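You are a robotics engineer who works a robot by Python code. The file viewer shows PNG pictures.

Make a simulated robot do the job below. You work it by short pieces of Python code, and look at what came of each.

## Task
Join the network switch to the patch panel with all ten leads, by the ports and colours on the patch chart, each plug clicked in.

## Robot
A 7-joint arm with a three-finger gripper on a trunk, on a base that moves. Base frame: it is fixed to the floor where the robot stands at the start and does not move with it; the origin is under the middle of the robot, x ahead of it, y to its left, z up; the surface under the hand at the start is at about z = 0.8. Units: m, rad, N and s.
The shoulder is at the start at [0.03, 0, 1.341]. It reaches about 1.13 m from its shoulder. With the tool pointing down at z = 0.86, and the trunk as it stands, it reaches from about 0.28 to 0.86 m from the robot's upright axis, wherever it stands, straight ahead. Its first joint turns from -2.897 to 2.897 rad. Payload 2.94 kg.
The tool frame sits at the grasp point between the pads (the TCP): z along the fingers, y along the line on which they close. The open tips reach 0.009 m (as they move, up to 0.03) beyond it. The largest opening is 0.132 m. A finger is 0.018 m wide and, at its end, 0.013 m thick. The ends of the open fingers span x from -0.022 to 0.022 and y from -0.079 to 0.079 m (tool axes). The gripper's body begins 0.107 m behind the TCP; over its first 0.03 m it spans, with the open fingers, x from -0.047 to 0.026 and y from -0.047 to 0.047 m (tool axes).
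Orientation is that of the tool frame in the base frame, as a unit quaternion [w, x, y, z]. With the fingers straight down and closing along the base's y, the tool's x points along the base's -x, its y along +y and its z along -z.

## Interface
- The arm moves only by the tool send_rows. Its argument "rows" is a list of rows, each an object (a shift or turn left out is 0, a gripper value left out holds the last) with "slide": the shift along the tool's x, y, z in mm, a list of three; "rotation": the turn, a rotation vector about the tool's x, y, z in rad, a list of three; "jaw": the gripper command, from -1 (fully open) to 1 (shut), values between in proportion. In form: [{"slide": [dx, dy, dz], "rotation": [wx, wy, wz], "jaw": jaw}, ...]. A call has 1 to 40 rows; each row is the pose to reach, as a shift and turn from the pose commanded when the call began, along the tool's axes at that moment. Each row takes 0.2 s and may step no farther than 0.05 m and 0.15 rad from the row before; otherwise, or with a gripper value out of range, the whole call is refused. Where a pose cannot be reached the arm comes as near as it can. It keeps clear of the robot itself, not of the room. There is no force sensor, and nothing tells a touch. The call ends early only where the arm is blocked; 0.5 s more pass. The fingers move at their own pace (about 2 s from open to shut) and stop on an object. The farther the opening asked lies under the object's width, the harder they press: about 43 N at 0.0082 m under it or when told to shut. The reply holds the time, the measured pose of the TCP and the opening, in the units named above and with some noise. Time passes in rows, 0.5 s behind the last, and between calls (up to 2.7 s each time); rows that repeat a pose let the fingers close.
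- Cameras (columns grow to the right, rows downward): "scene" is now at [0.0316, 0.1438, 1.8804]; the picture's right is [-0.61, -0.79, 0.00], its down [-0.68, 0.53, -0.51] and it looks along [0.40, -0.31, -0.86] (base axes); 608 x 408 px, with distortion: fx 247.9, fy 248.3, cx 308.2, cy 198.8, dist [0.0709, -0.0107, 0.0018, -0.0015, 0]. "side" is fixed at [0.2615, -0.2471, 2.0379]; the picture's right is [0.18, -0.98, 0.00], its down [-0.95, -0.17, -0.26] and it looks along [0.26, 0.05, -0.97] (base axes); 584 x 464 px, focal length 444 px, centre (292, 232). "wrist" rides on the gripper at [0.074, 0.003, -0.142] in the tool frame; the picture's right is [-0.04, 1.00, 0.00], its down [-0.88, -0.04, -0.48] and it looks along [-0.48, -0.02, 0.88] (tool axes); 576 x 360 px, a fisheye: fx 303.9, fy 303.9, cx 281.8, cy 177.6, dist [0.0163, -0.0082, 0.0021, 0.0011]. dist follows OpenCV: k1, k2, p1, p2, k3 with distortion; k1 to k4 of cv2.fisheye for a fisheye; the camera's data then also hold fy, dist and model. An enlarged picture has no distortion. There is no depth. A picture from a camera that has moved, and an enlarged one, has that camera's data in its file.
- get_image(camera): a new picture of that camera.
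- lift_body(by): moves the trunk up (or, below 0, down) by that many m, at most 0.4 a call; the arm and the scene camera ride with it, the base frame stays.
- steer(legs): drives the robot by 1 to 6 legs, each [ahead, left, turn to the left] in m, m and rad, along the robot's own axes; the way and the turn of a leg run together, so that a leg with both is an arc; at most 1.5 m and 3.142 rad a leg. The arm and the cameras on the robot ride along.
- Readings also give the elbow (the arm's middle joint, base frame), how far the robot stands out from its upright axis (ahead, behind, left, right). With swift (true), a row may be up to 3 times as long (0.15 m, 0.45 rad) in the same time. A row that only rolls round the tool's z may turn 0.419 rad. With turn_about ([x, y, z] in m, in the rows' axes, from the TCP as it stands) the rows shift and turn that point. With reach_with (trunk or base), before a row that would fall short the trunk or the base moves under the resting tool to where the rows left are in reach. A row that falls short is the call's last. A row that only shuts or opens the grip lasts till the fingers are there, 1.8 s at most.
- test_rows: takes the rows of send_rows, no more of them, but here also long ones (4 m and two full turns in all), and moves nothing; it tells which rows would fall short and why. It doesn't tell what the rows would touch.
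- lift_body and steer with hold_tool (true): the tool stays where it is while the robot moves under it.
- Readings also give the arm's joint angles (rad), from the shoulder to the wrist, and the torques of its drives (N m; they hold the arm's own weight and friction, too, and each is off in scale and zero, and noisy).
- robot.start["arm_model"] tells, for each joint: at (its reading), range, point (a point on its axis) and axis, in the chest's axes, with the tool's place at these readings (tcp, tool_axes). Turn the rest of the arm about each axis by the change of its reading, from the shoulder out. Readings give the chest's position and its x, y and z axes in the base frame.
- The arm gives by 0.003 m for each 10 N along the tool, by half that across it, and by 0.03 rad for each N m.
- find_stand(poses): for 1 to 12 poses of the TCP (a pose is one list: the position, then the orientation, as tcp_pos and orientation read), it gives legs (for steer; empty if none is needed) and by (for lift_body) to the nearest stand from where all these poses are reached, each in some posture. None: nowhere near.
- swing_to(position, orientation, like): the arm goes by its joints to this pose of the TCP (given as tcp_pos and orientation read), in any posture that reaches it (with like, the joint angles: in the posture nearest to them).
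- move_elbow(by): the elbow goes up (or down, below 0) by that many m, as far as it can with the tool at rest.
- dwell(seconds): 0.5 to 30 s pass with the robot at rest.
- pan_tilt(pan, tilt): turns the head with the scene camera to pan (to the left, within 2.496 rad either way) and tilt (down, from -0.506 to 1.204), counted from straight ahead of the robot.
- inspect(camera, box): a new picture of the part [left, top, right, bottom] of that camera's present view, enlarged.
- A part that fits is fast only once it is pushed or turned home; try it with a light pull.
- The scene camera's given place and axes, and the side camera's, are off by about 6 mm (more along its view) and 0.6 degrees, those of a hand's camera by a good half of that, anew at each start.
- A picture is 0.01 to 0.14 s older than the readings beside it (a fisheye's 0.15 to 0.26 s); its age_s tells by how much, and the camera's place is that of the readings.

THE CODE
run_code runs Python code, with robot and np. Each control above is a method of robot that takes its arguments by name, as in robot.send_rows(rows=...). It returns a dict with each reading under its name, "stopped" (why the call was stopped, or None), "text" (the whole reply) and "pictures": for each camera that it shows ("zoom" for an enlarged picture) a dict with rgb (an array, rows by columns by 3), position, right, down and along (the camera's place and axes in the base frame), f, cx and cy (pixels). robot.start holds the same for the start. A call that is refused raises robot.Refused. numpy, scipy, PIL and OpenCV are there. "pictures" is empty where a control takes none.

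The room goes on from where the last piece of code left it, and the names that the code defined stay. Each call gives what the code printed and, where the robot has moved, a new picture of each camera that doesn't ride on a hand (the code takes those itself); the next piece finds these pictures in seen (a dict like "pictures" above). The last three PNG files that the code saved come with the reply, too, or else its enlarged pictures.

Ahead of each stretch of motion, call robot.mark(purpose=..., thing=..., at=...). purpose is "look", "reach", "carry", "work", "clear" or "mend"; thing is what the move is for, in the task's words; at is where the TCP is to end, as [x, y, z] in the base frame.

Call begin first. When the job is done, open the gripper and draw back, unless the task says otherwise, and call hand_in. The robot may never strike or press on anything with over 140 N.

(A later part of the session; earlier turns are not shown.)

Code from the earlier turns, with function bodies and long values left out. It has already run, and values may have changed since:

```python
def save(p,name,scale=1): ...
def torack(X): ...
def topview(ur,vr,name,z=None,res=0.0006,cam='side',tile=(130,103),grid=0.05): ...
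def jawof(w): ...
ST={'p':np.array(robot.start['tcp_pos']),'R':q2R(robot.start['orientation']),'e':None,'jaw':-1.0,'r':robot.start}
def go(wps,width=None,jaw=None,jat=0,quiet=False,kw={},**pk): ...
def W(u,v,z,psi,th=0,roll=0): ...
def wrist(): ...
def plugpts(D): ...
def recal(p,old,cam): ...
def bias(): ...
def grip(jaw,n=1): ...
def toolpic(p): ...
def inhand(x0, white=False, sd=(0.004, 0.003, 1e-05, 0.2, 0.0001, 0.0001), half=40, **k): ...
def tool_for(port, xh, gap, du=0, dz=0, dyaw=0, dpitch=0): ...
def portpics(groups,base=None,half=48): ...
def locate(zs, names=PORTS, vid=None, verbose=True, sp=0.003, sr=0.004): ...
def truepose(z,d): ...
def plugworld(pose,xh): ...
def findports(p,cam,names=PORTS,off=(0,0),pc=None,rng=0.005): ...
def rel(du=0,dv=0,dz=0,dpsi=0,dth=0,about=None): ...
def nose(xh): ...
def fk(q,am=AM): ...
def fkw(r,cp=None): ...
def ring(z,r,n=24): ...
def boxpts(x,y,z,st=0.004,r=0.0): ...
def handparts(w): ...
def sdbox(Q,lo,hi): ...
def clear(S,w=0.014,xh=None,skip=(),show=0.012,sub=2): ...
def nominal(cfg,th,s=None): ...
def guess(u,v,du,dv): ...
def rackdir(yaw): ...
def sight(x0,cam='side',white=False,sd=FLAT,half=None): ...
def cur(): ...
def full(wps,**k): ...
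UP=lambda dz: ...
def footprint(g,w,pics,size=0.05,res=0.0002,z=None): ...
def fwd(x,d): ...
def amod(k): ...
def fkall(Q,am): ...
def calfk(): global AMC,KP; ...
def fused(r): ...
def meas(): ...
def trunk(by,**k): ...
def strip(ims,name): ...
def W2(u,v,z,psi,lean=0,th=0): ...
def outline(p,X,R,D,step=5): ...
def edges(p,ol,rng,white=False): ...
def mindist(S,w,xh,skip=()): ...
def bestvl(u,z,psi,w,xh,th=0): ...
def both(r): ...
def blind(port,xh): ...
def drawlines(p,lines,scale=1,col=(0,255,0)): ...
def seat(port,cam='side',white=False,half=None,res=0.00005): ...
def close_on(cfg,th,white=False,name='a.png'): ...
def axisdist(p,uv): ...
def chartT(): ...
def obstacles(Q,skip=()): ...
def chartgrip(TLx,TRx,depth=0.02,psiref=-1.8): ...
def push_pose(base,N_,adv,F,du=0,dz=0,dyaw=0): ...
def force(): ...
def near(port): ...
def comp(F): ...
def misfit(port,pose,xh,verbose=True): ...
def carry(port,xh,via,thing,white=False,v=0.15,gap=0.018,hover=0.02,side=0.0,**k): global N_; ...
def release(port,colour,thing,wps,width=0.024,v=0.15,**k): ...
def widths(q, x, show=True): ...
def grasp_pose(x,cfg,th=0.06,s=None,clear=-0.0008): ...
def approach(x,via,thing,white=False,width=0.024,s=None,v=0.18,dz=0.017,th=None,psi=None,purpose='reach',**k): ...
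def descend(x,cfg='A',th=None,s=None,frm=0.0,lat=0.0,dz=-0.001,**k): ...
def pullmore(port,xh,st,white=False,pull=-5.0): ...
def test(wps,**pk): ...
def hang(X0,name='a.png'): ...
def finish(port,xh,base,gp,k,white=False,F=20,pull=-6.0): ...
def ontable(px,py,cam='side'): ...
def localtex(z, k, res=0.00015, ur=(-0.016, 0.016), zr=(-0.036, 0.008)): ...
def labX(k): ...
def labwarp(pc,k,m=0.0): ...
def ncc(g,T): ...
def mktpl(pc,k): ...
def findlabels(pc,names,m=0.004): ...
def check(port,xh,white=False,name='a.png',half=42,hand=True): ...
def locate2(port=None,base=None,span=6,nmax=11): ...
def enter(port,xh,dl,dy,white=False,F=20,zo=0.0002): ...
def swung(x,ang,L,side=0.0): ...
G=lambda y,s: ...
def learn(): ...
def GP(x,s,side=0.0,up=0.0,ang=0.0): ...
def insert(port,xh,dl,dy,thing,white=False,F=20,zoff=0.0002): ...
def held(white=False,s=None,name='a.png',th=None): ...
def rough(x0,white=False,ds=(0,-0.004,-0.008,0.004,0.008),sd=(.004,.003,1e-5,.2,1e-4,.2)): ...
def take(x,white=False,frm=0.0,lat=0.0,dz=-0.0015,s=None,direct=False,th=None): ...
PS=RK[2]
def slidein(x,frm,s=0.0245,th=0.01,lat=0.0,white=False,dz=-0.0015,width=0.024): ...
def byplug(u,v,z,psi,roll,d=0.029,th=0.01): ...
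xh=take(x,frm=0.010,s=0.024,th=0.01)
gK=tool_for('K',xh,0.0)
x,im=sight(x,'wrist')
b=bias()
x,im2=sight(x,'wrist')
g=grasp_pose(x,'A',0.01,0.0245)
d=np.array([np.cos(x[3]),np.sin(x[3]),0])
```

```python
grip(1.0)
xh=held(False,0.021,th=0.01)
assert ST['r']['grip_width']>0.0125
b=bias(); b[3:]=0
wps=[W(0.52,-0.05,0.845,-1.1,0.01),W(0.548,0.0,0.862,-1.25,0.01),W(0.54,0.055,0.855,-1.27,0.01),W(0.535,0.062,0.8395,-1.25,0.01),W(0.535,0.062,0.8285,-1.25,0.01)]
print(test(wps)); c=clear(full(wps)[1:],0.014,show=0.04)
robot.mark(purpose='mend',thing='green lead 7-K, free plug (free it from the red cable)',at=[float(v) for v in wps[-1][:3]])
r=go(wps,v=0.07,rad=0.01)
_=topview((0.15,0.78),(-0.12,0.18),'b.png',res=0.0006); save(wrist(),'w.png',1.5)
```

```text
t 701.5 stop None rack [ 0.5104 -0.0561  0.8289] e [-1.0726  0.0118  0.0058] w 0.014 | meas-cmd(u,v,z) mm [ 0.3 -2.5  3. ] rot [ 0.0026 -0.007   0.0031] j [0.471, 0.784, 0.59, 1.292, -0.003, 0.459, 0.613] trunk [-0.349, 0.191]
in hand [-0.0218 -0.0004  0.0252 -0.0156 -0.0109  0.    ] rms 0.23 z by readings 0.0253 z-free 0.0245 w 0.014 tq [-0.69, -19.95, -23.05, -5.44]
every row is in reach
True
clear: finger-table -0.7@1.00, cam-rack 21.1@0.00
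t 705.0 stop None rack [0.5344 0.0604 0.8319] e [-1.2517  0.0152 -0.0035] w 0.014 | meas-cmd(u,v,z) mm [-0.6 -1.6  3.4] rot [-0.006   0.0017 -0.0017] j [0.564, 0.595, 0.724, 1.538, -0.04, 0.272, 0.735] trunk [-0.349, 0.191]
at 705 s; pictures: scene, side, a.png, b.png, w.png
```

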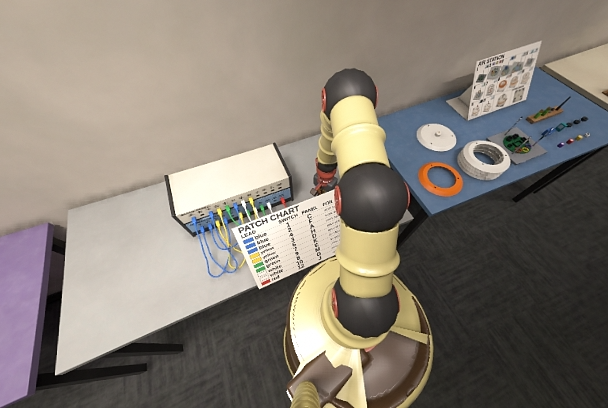

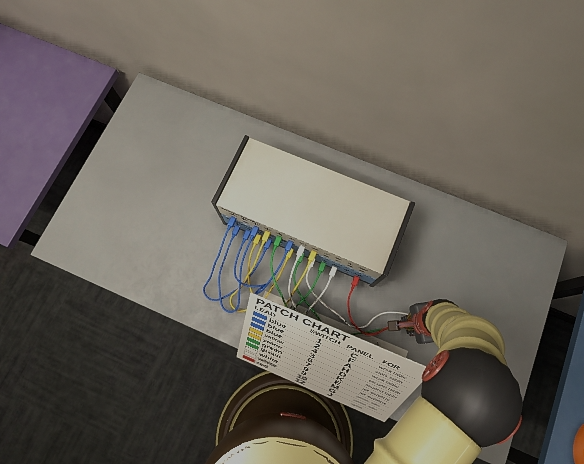

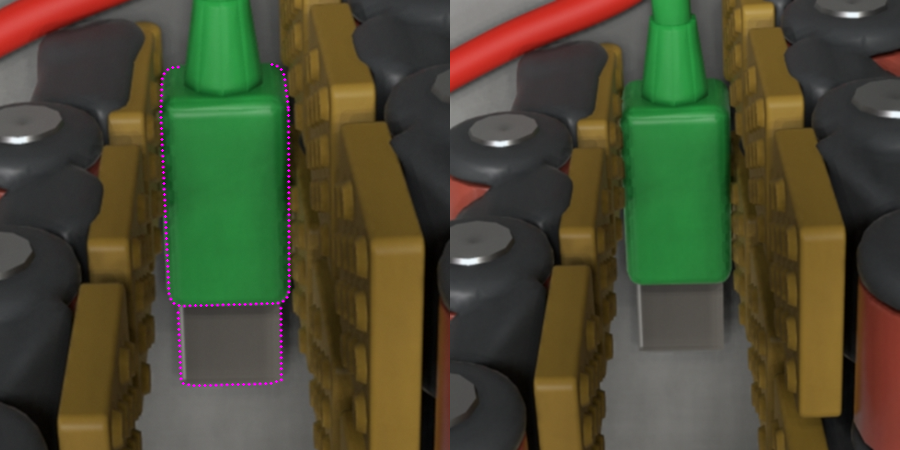

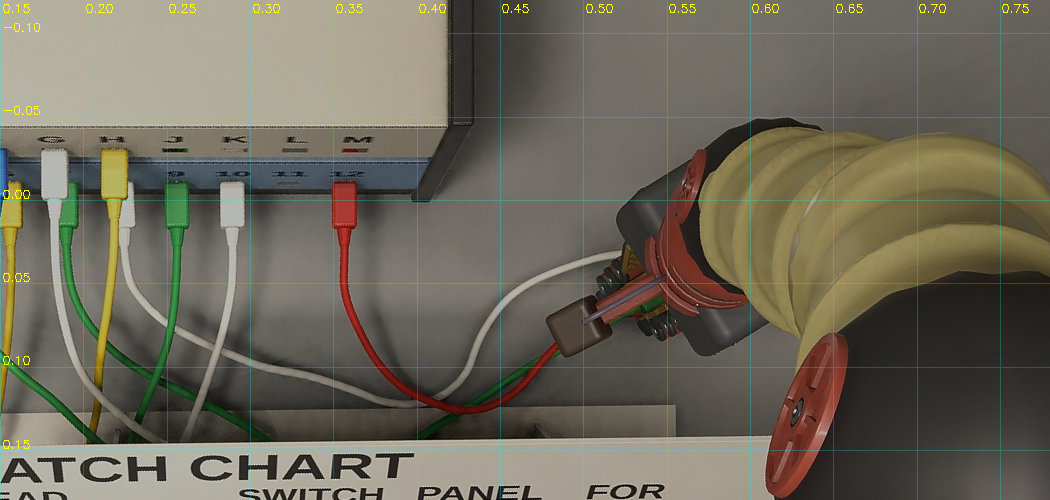

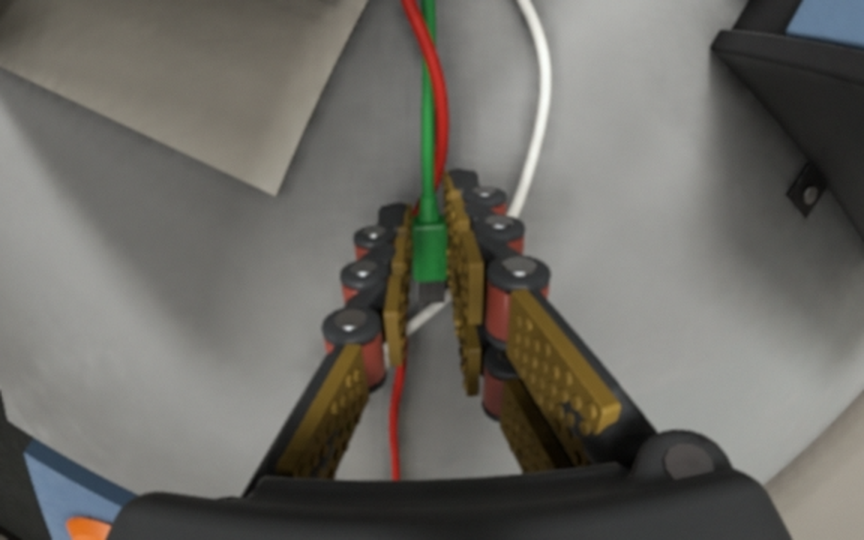

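```python
wps=[W(0.528,0.062,0.875,-1.22,0.01),W(0.485,0.07,0.965,-1.0,0.01),W(0.41,0.075,1.045,-0.65,0.01)]
print(test(wps)); c=clear(full(wps)[1:],0.014,xh=xh,show=0.04)
robot.mark(purpose='carry',thing='green lead 7-K, free plug',at=[float(v) for v in tool_for('K',xh,0.018)[:3]])
r=go(wps,v=0.1,rad=0.02)
_=topview((0.15,0.78),(-0.12,0.18),'b.png',res=0.0006); save(wrist(),'w.png',1.5)
```

```text
every row is in reach
True
clear: plug-table 6.7@0.00, finger-table 7.1@0.00, cam-chart 32.6@0.28
t 709.0 stop None rack [0.4094 0.0735 1.0455] e [-0.6543  0.0112  0.0013] w 0.014 | meas-cmd(u,v,z) mm [-0.6 -1.5  0.5] rot [ 0.0003 -0.0017 -0.0043] j [0.328, 0.14, 0.607, 1.838, -0.002, 0.541, 0.335] trunk [-0.349, 0.191]
at 709 s; pictures: scene, side, b.png, w.png
```

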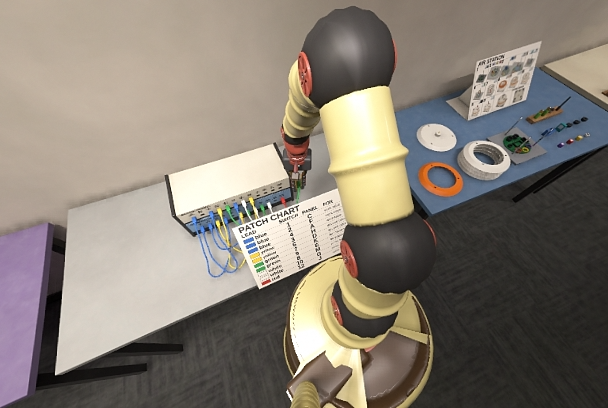

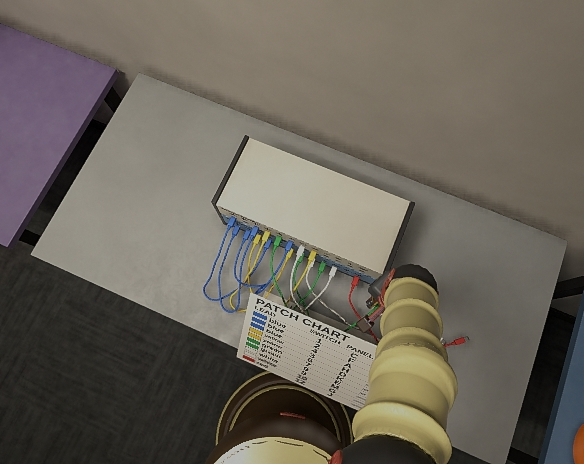

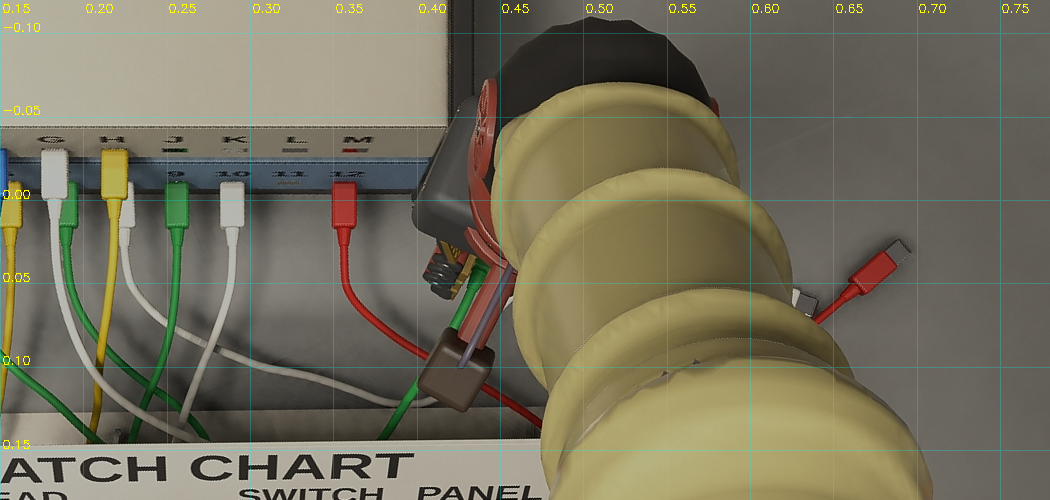

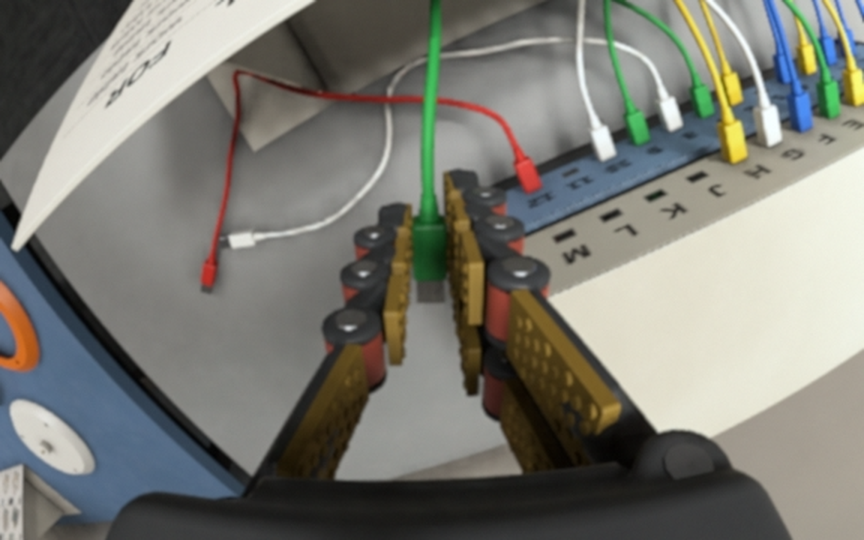

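```python
via=[W(0.33,0.06,1.025,-0.35,0.01),W(0.292,0.052,1.0,PS,0.01)]
print(test(via))
xh,(dl,dy,ee)=carry('K',xh,via,'green lead 7-K, free plug',v=0.11,hover=0.012)
```

```text
every row is in reach
True
clear: plug-rack 6.0@1.00
t 712.1 stop None rack [0.2884 0.0393 0.9654] e [-0.2251  0.0095  0.0033] w 0.014 | meas-cmd(u,v,z) mm [ 0.2 -1.5 -0.3] rot [ 0.0037  0.0006 -0.0052] j [0.086, 0.337, 0.649, 1.689, 0.009, 0.452, 0.138] trunk [-0.349, 0.191]
marks M m' 8' g' f' e' 5 rms 0.2 d [ 0.5 -0.3 -0.5 -0.2 -1.4  1.2] | hand [-0.0219 -0.0005  0.0252 -0.0284] F -0.5 w 0.014
nose vs K (u,v,z) mm [ 0.01  5.72 -0.84] seat 6.22 yaw -0.016 pitch -0.002 roll 0.004
at 712 s; pictures: scene, side, w.png, a.png
```

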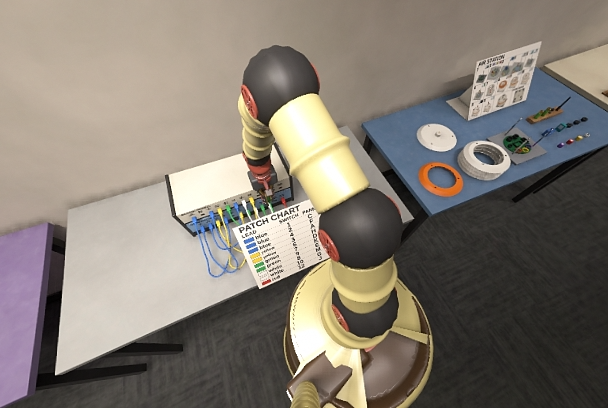

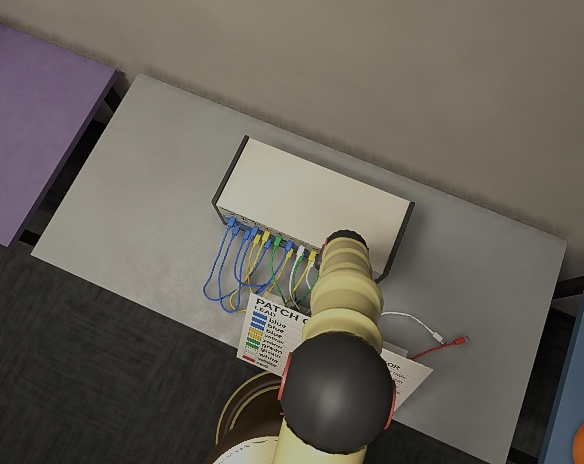

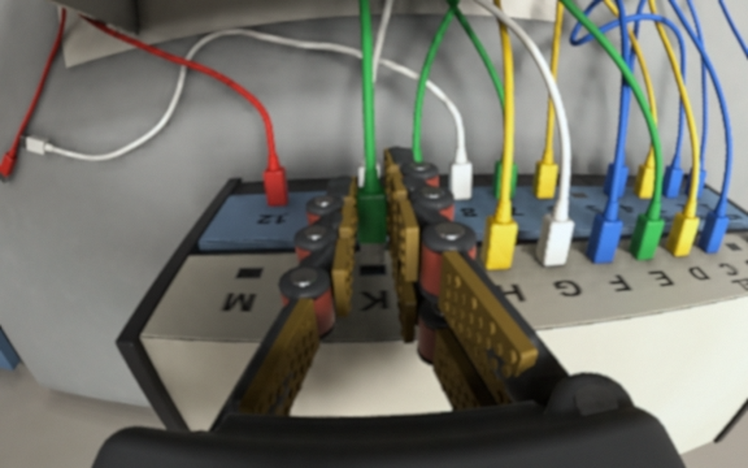

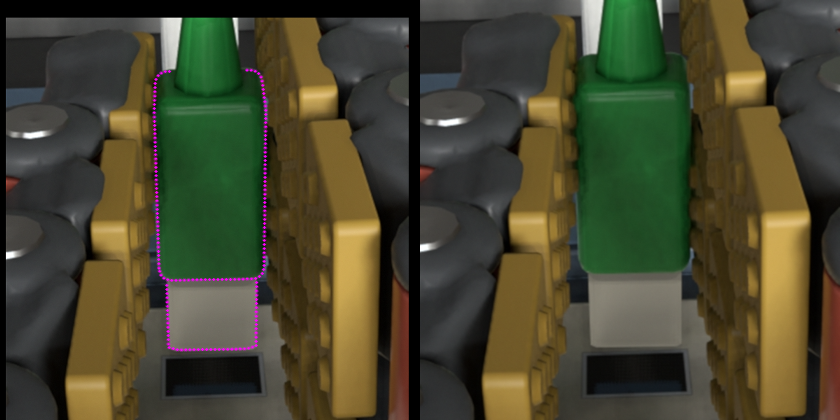

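```python
ok,xh,st=insert('K',xh,dl,dy,'green lead 7-K, free plug')
print(ok)
```

```text
marks M m' 8' g' f' e' 5 rms 0.3 d [ 1.1 -0.6 -0.3  0.9  2.6 -6.7] | hand [-0.0219 -0.0005  0.0252 -0.0274] F -0.5 w 0.014
nose vs K (u,v,z) mm [ 0.51  3.39 -0.16] seat 3.49 yaw -0.004 pitch -0.003 roll 0.004
marks M m' h' 8' g' f' e' 5 rms 0.4 d [ 0.1  1.  -0.8 -5.6  1.8 -4.1] | hand [-0.0218 -0.0006  0.0252 -0.0292] F 4.3 w 0.014
nose vs K (u,v,z) mm [ 0.07 -5.08  0.82] seat -5.57 yaw 0.001 pitch -0.007 roll 0.002
marks M m' h' 8' g' f' e' 5 rms 0.3 d [ 0.3  0.5  0.  -3.5  0.6  2.3] | hand [-0.0218 -0.0006  0.0252 -0.0339] F 20.8 w 0.014
nose vs K (u,v,z) mm [  0.17 -11.85   0.65] seat -12.24 yaw -0.000 pitch 0.000 roll -0.001
marks M m' h' 8' g' f' e' 5 rms 0.4 d [ 0.7 -0.3 -0.5  4.7  0.3  1.1] | hand [-0.0218 -0.0006  0.0252 -0.0324] F -4.4 w 0.014
nose vs K (u,v,z) mm [  0.1  -11.71   0.71] seat -12.14 yaw 0.004 pitch -0.004 roll -0.002
HELD pull -8.0
True
at 717 s; pictures: scene, side, a.png, b.png
```

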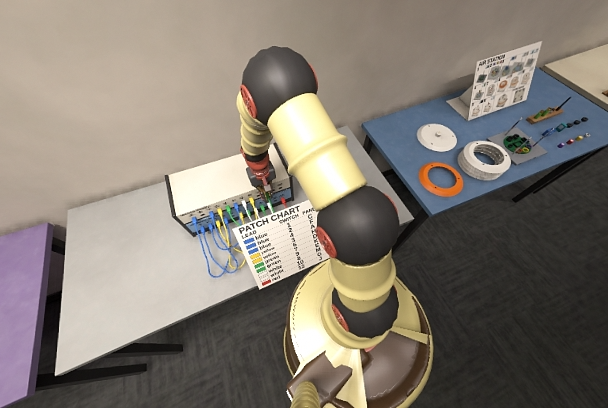

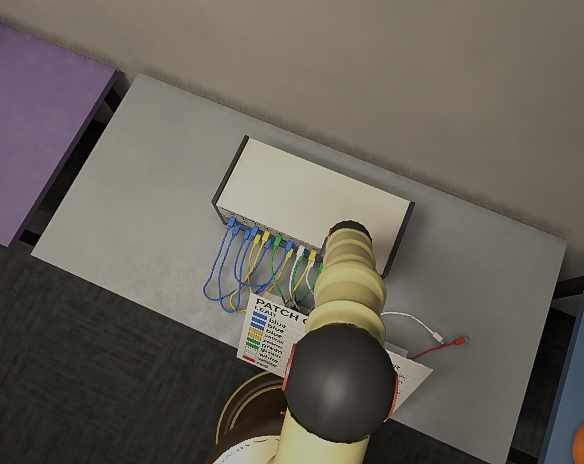

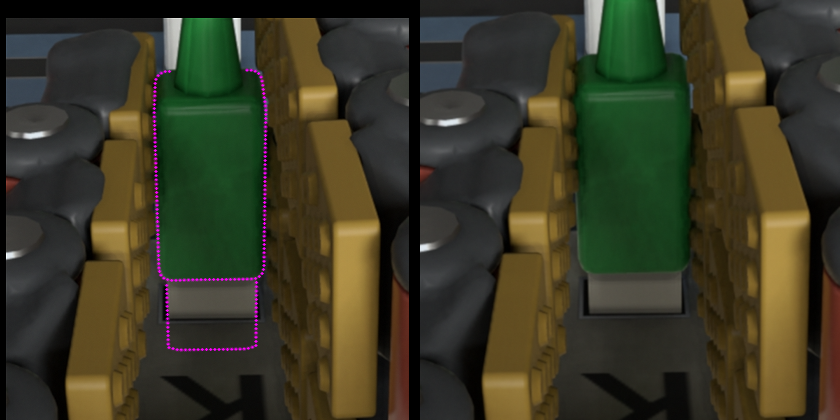

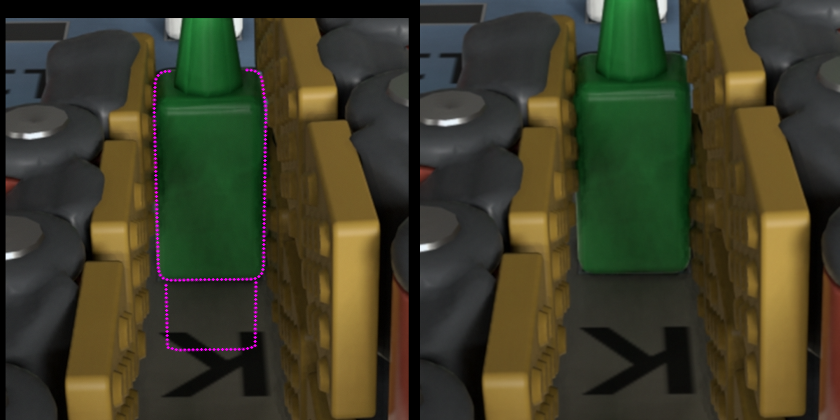

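```python
pics=topview((0.42,0.78),(-0.06,0.2),'a.png',res=0.0004)
xrd,im=sight(guess(0.682,0.035,0.72,-0.7),'side')
_,im2=sight(xrd,'side',sd=(.01,.01,.003,.3,.1,.6))
xw,im3=sight(guess(0.628,0.06,0.95,0.3),'side',white=True)
_,im4=sight(xw,'side',white=True,sd=(.01,.01,.003,.3,.1,.6))
g=grasp_pose(xrd,'A',0.01,0.0245); print(g,torack(g[:3]))
strip([im,im3,footprint(g,0.026,pics,res=0.00025)],'b.png')
```

```text
side plug [0.6834 0.0353 0.8047] dir [ 0.7553 -0.6554] ang [-1.0916  0.     -0.    ] rms 0.38
side plug [0.6837 0.0354 0.8043] dir [ 0.7635 -0.6459] ang [-1.1042  0.0435 -0.0616] rms 0.28
side plug [0.627  0.0609 0.8047] dir [0.9449 0.3273] ang [-2.1398 -0.      0.    ] rms 0.35
side plug [0.6284 0.0604 0.804 ] dir [0.9298 0.3679] ang [-2.1831  0.1399  0.2071] rms 0.39
[ 0.3546 -0.6699  0.8287 -1.0916  0.01    0.    ] [0.6647 0.0515 0.8287]
at 717 s; pictures: a.png, b.png
```

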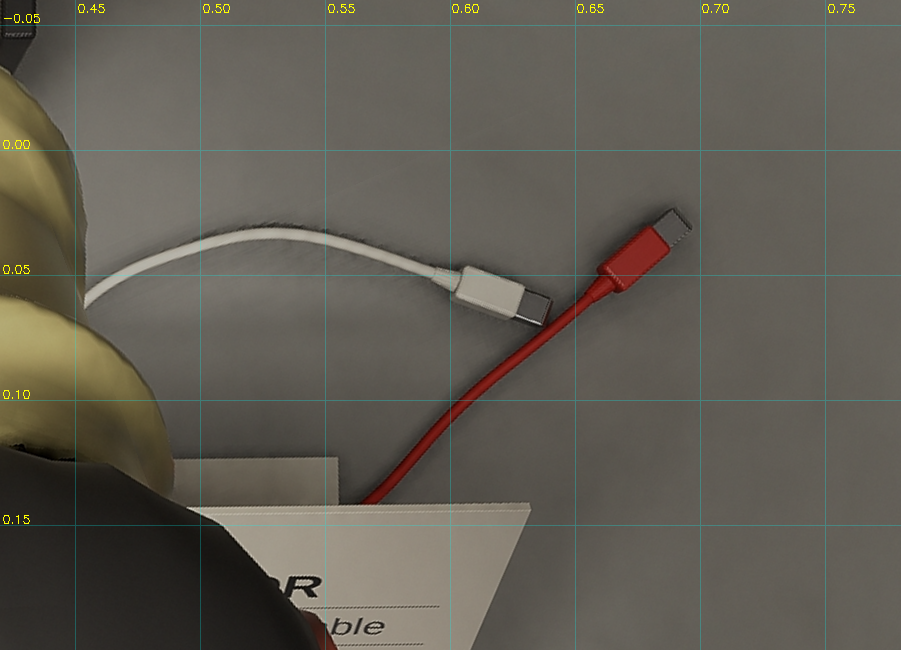

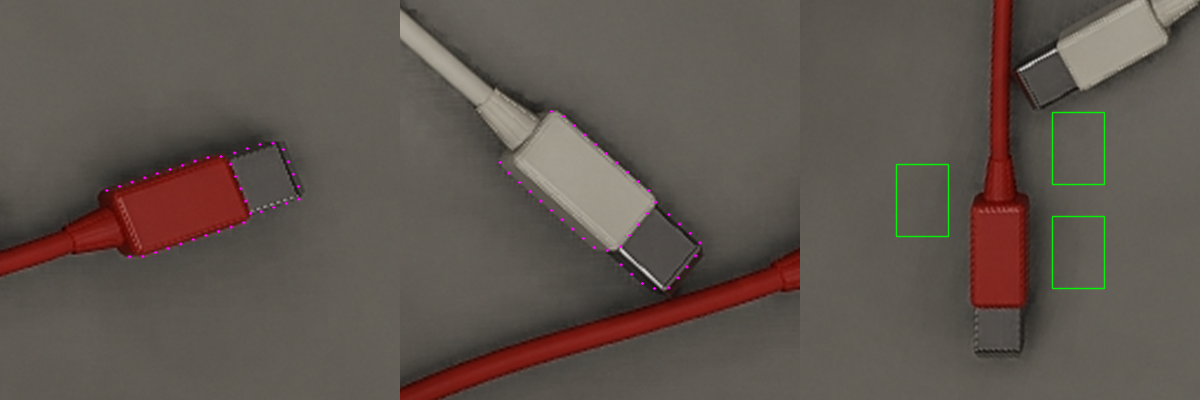

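```python
via=[W(0.42,0.045,1.03,-0.5,0.01),W(0.62,0.045,0.98,-1.0,0.01)]
pre=[rel(0,0.003,0.018),W(0.291,0.04,1.015,PS,0.01)]
print(test(pre+via+[g+UP(0.05),g]))
release('K','green','green lead 7-K',[W(0.293,0.04,1.015,PS,0.01)],width=0.024)
x=approach(xrd,via,'red lead 12-J, free plug',width=0.024,s=0.022,th=0.01,dz=0.017)
```

```text
every row is in reach
True
clear: finger-rack 5.7@0.00
t 717.8 stop None rack [0.2873 0.0268 0.9677] e [-0.1995  0.0032 -0.0016] w 0.0195 | meas-cmd(u,v,z) mm [-1.2 -0.2  0.2] rot [-0.0019 -0.0024  0.0001] j [0.087, 0.361, 0.634, 1.653, 0.0, 0.485, 0.12] trunk [-0.349, 0.191]
t 719.0 stop None rack [0.293  0.0372 1.0164] e [-0.2303  0.0111 -0.0009] w 0.0237 | meas-cmd(u,v,z) mm [-0.  -2.8  1.4] rot [-0.0011 -0.0009  0.0052] j [0.093, 0.258, 0.609, 1.719, -0.002, 0.539, 0.147] trunk [-0.349, 0.191]
clear: 
t 723.2 stop None rack [0.6667 0.0528 0.8439] e [-1.0913  0.0112 -0.0019] w 0.0237 | meas-cmd(u,v,z) mm [ 0.1  0.1 -0.4] rot [-0.0019  0.0011  0.0003] j [0.782, 0.667, 0.654, 1.408, -0.009, 0.398, 0.326] trunk [-0.349, 0.191]
wrist plug [0.6821 0.0349 0.8047] dir [ 0.751  -0.6603] ang [-1.0852 -0.     -0.    ] rms 0.25
at 723 s; pictures: scene, side, a.png
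```

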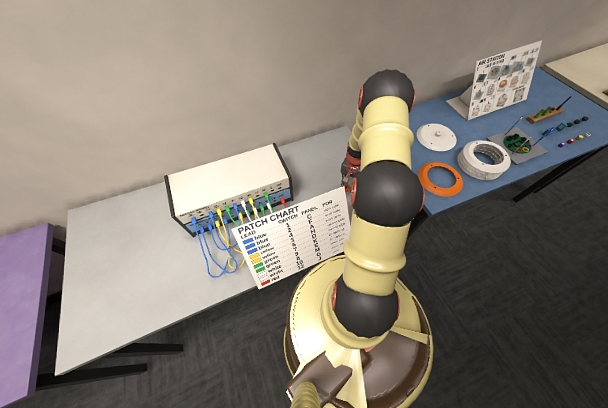

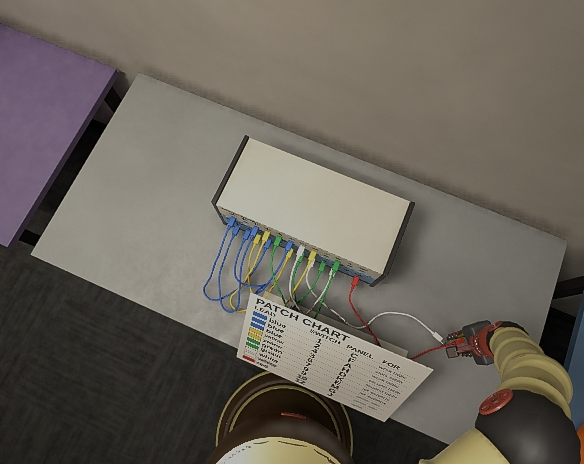

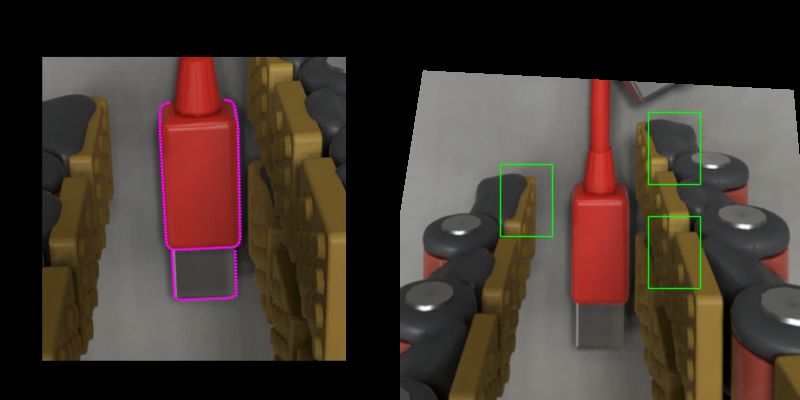

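```python
xh=take(x,frm=0.002,s=0.024,th=0.01)
_=topview((0.15,0.78),(-0.06,0.25),'b.png',res=0.0006)
```

```text
t 725.1 stop None rack [0.6638 0.05   0.8287] e [-1.0842  0.01    0.0021] w 0.014 | meas-cmd(u,v,z) mm [ 0.  -0.7  1.1] rot [ 0.     -0.0013  0.0012] j [0.777, 0.702, 0.658, 1.384, 0.002, 0.384, 0.314] trunk [-0.349, 0.191]
in hand [-0.0251 -0.0004  0.0248 -0.0158 -0.01    0.    ] rms 0.22 z by readings 0.0251 z-free 0.0237 w 0.014 tq [0.2, -20.97, -25.48, -6.56]
at 725 s; pictures: scene, side, a.png, b.png
```

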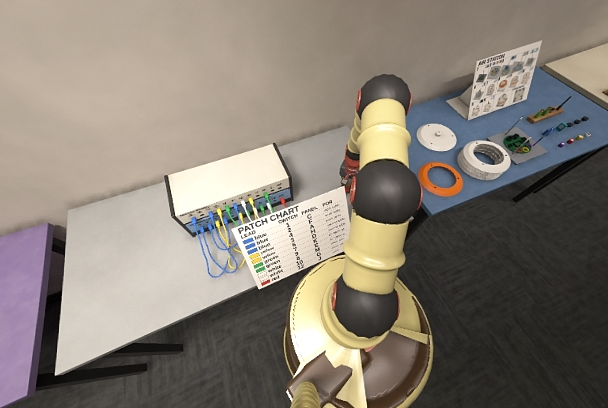

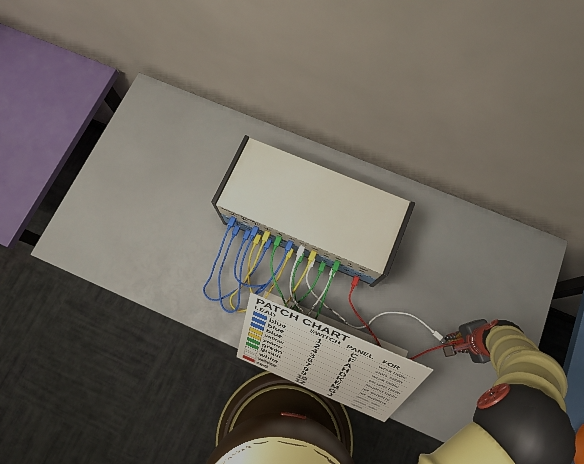

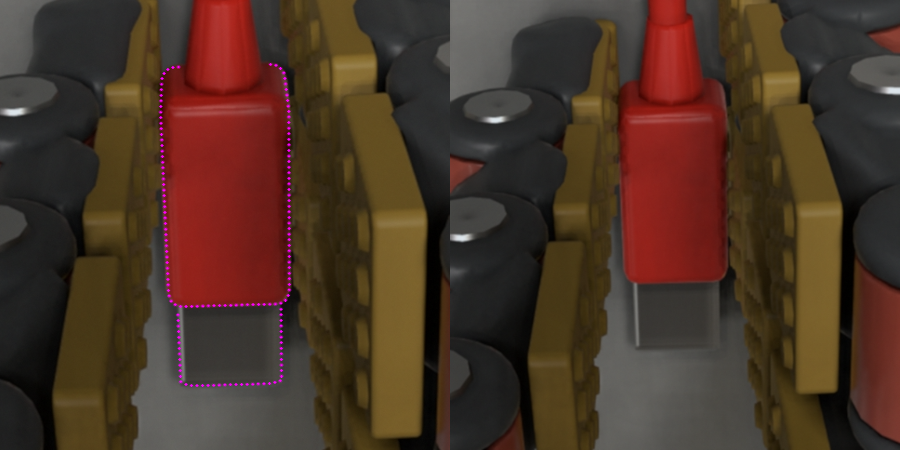

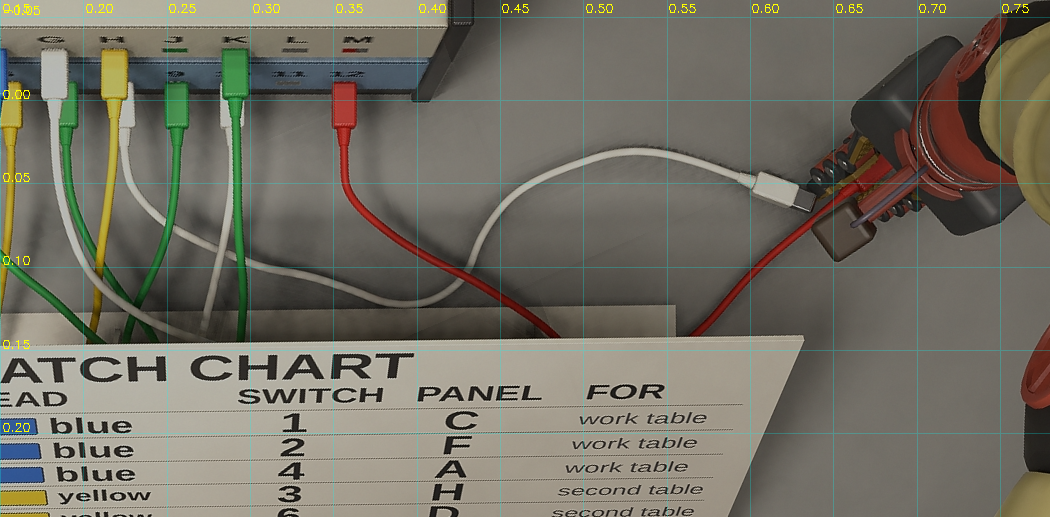

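```python
via=[W(0.662,0.042,0.90,-1.08,0.01),W(0.615,0.02,1.09,-1.0,0.01),W(0.49,0.012,1.20,-0.7,0.01),W(0.36,0.03,1.19,-0.4,0.01),W(0.275,0.05,1.09,-0.26,0.01),W(0.257,0.054,1.02,PS,0.01)]
print(test(via))
xh,(dl,dy,ee)=carry('J',xh,via,'red lead 12-J, free plug',v=0.14,hover=0.02)
```

```text
every row is in reach
True
clear: finger-plugs 4.9@0.96, plug-rack 6.0@1.00
t 732.8 stop None rack [0.2558 0.0438 0.9629] e [-0.2231  0.0058  0.0032] w 0.014 | meas-cmd(u,v,z) mm [-0.2  0.1 -1.9] rot [ 0.0042  0.0033 -0.0033] j [0.023, 0.33, 0.675, 1.662, 0.009, 0.463, 0.201] trunk [-0.349, 0.191]
marks L l' 11 11' M m' f' e' 5 rms 0.3 d [ 0.4  0.9 -1.  -0.3 -0.8  0.2] | hand [-0.0251 -0.0006  0.0248 -0.0281] F -0.3 w 0.014
nose vs J (u,v,z) mm [-0.41  6.17 -2.05] seat 7.40 yaw -0.015 pitch -0.005 roll 0.004
at 733 s; pictures: scene, side, w.png, a.png
```

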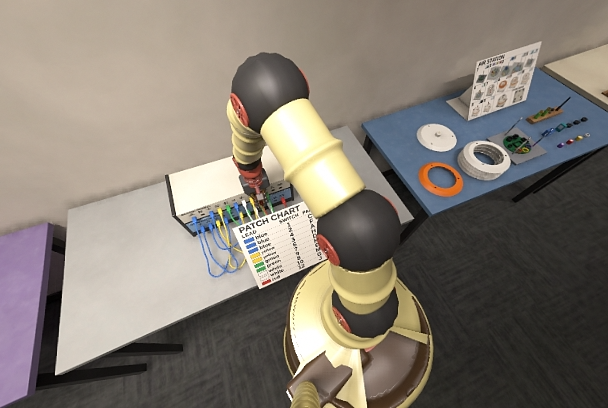

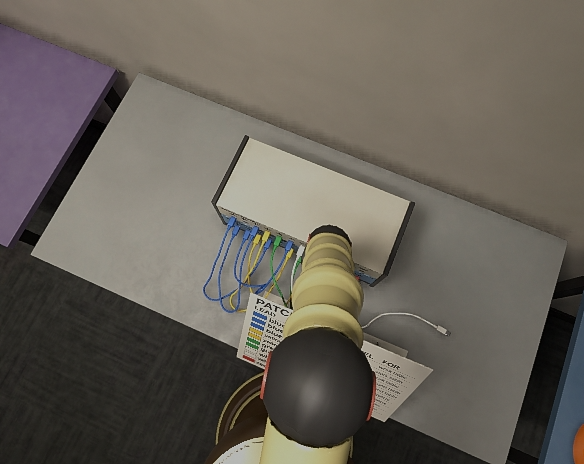

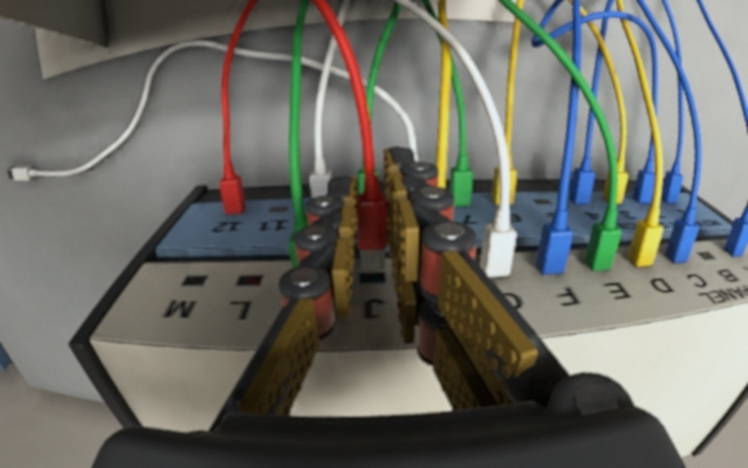

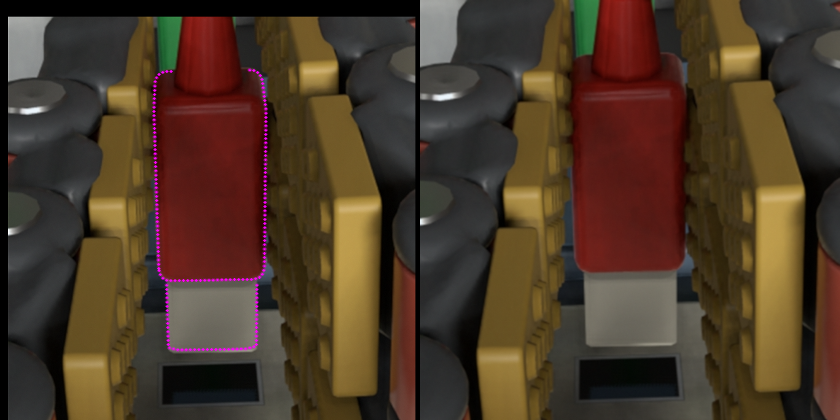

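```python
ok,xh,st=insert('J',xh,dl,dy,'red lead 12-J, free plug')
print(ok)
```

```text
marks L l' 11 11' M m' 7' f' e' 5 rms 0.3 d [ 0.4 -0.1 -0.7 -0.4 -0.6  0.4] | hand [-0.0252 -0.0006  0.0248 -0.0292] F -0.1 w 0.014
nose vs J (u,v,z) mm [0.05 2.55 0.59] seat 2.20 yaw -0.001 pitch -0.001 roll 0.001
marks j' L l' 11 11' M m' 7' f' e' 5 rms 0.3 d [ 0.6 -2.2 -1.4 -0.8 -1.4 -0.1] | hand [-0.0251 -0.0006  0.0248 -0.0296] F 2.6 w 0.014
nose vs J (u,v,z) mm [ 0.18 -3.58  0.3 ] seat -3.76 yaw -0.001 pitch -0.006 roll 0.000
marks L l' g' 11 11' M m' 7' f' 12' e' 5 rms 0.3 d [ 0.  -0.7 -0.1  1.7  2.9 -1. ] | hand [-0.0251 -0.0006  0.0248 -0.0322] F 20.0 w 0.014
nose vs J (u,v,z) mm [  0.42 -11.72   0.4 ] seat -11.96 yaw -0.002 pitch 0.003 roll -0.004
marks L l' g' 11 11' M m' 7' f' 12' e' 5 rms 0.3 d [ 0.3  2.1 -0.5 -6.3  1.5 -0.1] | hand [-0.0251 -0.0007  0.0248 -0.0328] F -4.7 w 0.014
nose vs J (u,v,z) mm [  0.41 -11.72   0.27] seat -11.88 yaw -0.002 pitch -0.008 roll -0.002
HELD pull -7.4
True
at 738 s; pictures: scene, side, a.png, b.png
```

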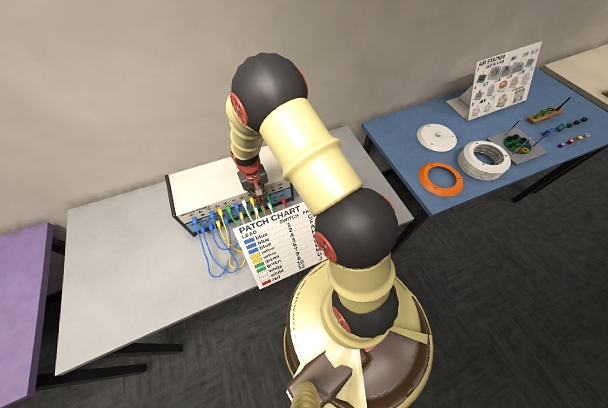

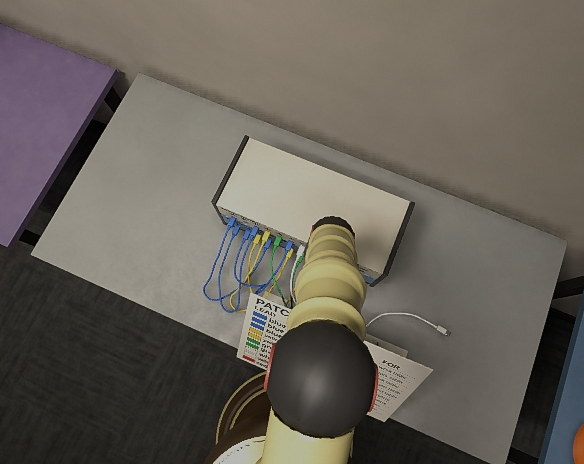

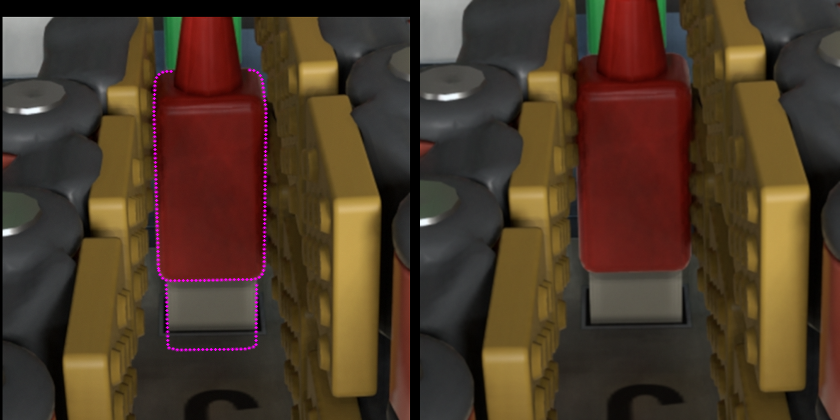

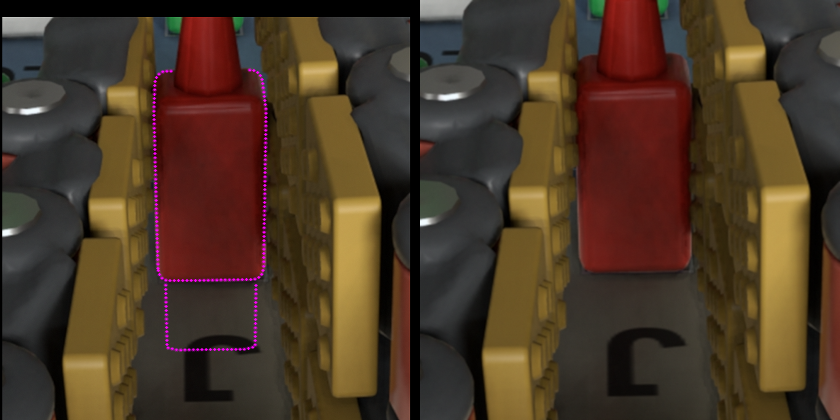

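```python
q=ontable(447,333); print(q)
xw,im=sight(guess(q[0],q[1],0.99,0.12),'side',white=True)
xw2,im2=sight(xw,'side',white=True,sd=(.01,.01,.003,.3,.1,.6))
strip([im,im2],'b.png')
g=grasp_pose(xw,'A',0.01,0.0245); print(g,torack(g[:3]))
via=[W(0.39,0.045,1.03,-0.7,0.01),W(0.57,0.035,0.99,-1.7,0.01)]
pre=[rel(0,0.002,0.018),W(0.259,0.042,1.02,PS,0.01)]
print(test(pre+via+[g+UP(0.05),g])); c=clear(full(pre+via+[g+UP(0.05),g])[1:],0.020,skip=('J',),show=0.03)
```

```text
[0.6357 0.0364 0.8047]
side plug [0.6312 0.0349 0.8047] dir [0.9975 0.0704] ang [-1.8768  0.      0.    ] rms 0.80
side plug [0.6321 0.0352 0.8045] dir [0.9925 0.1224] ang [-1.929   0.0216  0.2008] rms 0.24
[ 0.386  -0.6177  0.8287 -1.8768  0.01    0.    ] [0.6065 0.0332 0.8287]
every row is in reach
True
clear: finger-table -0.5@1.00, finger-plugs 1.4@0.00, finger-rack 8.1@0.00
at 738 s; pictures: scene, side, b.png
```

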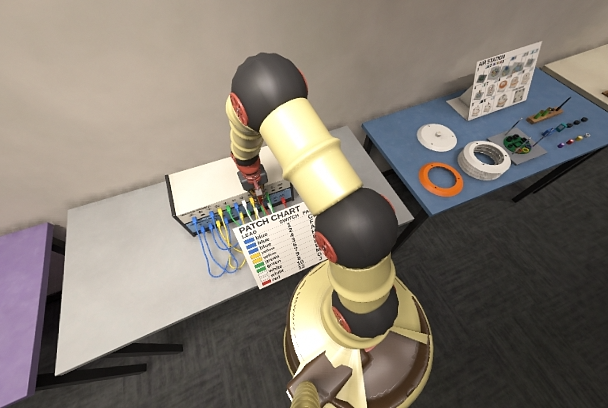

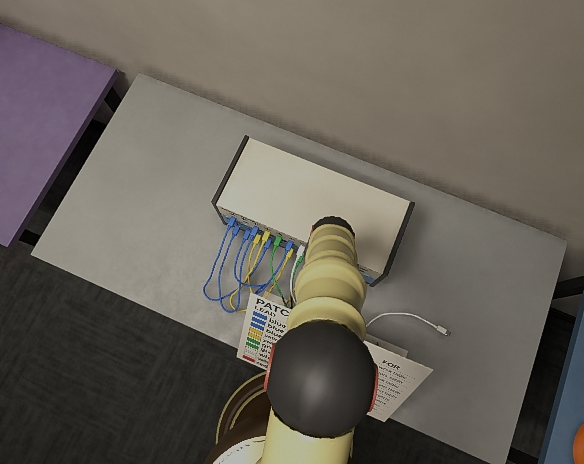

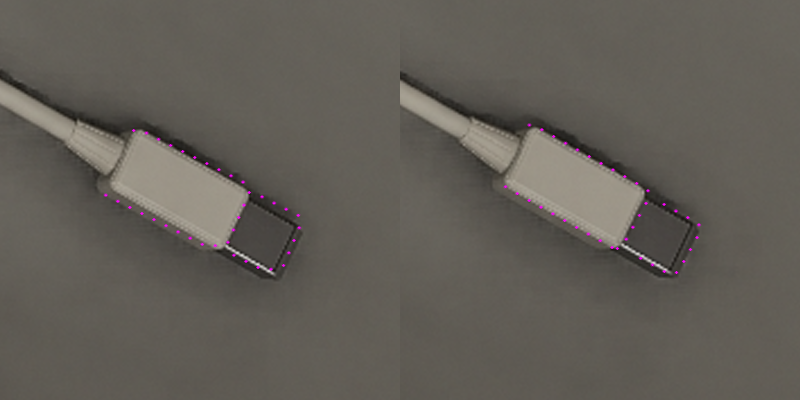

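```python
xw[3]=-1.93
release('J','red','red lead 12-J',[W(0.259,0.042,1.02,PS,0.01)],width=0.026)
x=approach(xw,via,'white lead 8-M, free plug',white=True,width=0.026,s=0.0245,th=0.01,dz=0.017)
x3,im3=sight(x,'wrist',white=True,sd=(.01,.01,.002,.3,.1,.6)); strip([im3],'b.png')
```

```text
clear: finger-plugs 2.4@0.00, finger-rack 8.7@0.00
t 738.6 stop None rack [0.2577 0.0292 0.9674] e [-0.2047 -0.0018  0.0001] w 0.0196 | meas-cmd(u,v,z) mm [ 0.8 -0.7  0.3] rot [ 0.0007  0.0021 -0.0011] j [0.031, 0.356, 0.656, 1.625, 0.005, 0.501, 0.178] trunk [-0.349, 0.191]
t 740.0 stop None rack [0.2593 0.041  1.0195] e [-0.2347  0.0105 -0.0029] w 0.0257 | meas-cmd(u,v,z) mm [ 0.3 -1.  -0.5] rot [-0.003   0.0002  0.0008] j [0.024, 0.244, 0.63, 1.696, -0.007, 0.557, 0.225] trunk [-0.349, 0.191]
clear: finger-rack 10.2@0.28
t 744.6 stop None rack [0.6052 0.0325 0.8463] e [-1.9326  0.0075  0.0006] w 0.0257 | meas-cmd(u,v,z) mm [-1.2 -0.5  0.1] rot [ 0.0022 -0.0014 -0.0026] j [0.67, 0.635, 0.691, 1.414, -0.014, 0.394, 1.283] trunk [-0.349, 0.191]
wrist plug [0.6286 0.035  0.8047] dir [0.9924 0.1228] ang [-1.9294 -0.      0.    ] rms 0.41
wrist plug [0.6272 0.0347 0.8065] dir [0.9924 0.1228] ang [-1.9295 -0.1133  0.0006] rms 0.26
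at 745 s; pictures: scene, side, a.png, b.png
```

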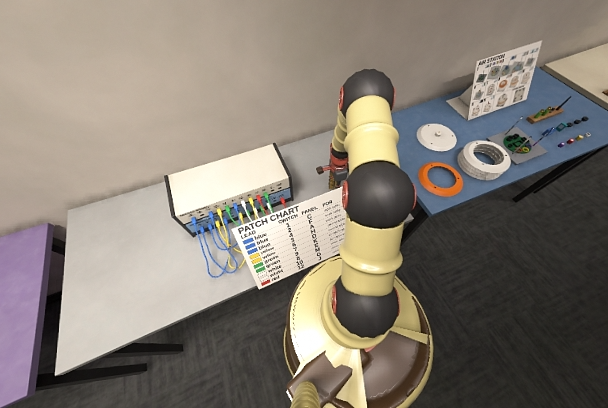

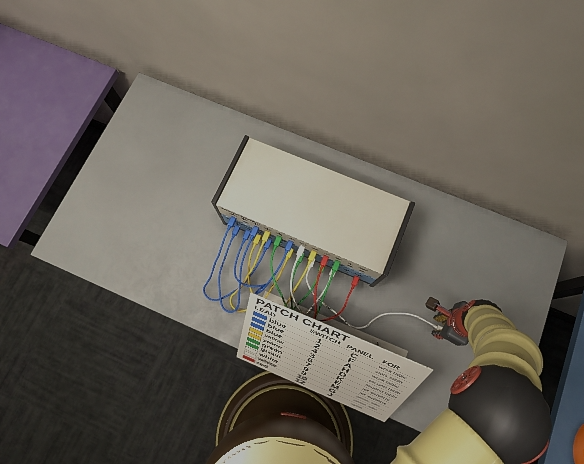

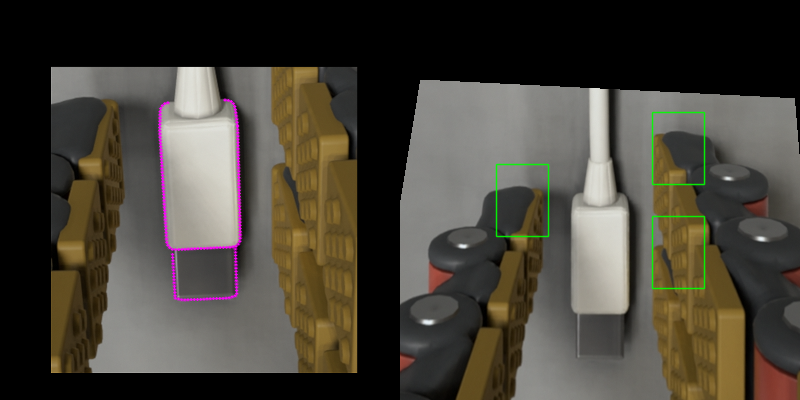

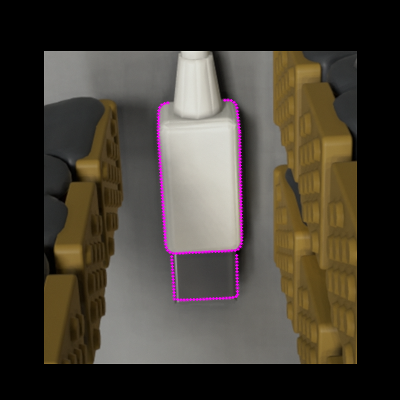

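```python
xh=take(x,white=True,s=0.0245,th=0.01)
_=topview((-0.08,0.66),(-0.06,0.33),'b.png',res=0.0006)
_=topview((-0.08,0.66),(-0.10,0.33),'c.png',res=0.0006,cam='scene',tile=(100,68))
```

```text
t 746.9 stop None rack [0.6053 0.0307 0.8289] e [-1.9321  0.0071  0.0031] w 0.014 | meas-cmd(u,v,z) mm [ 0.  -1.7  1.8] rot [ 0.0027 -0.0047 -0.0039] j [0.668, 0.674, 0.695, 1.386, -0.012, 0.377, 1.285] trunk [-0.349, 0.191]
in hand [-0.0257 -0.0003  0.0249 -0.0074 -0.0086  0.    ] rms 0.34 z by readings 0.0253 z-free 0.0238 w 0.014 tq [-0.19, -20.24, -25.39, -6.55]
at 747 s; pictures: scene, side, a.png, b.png, c.png
```

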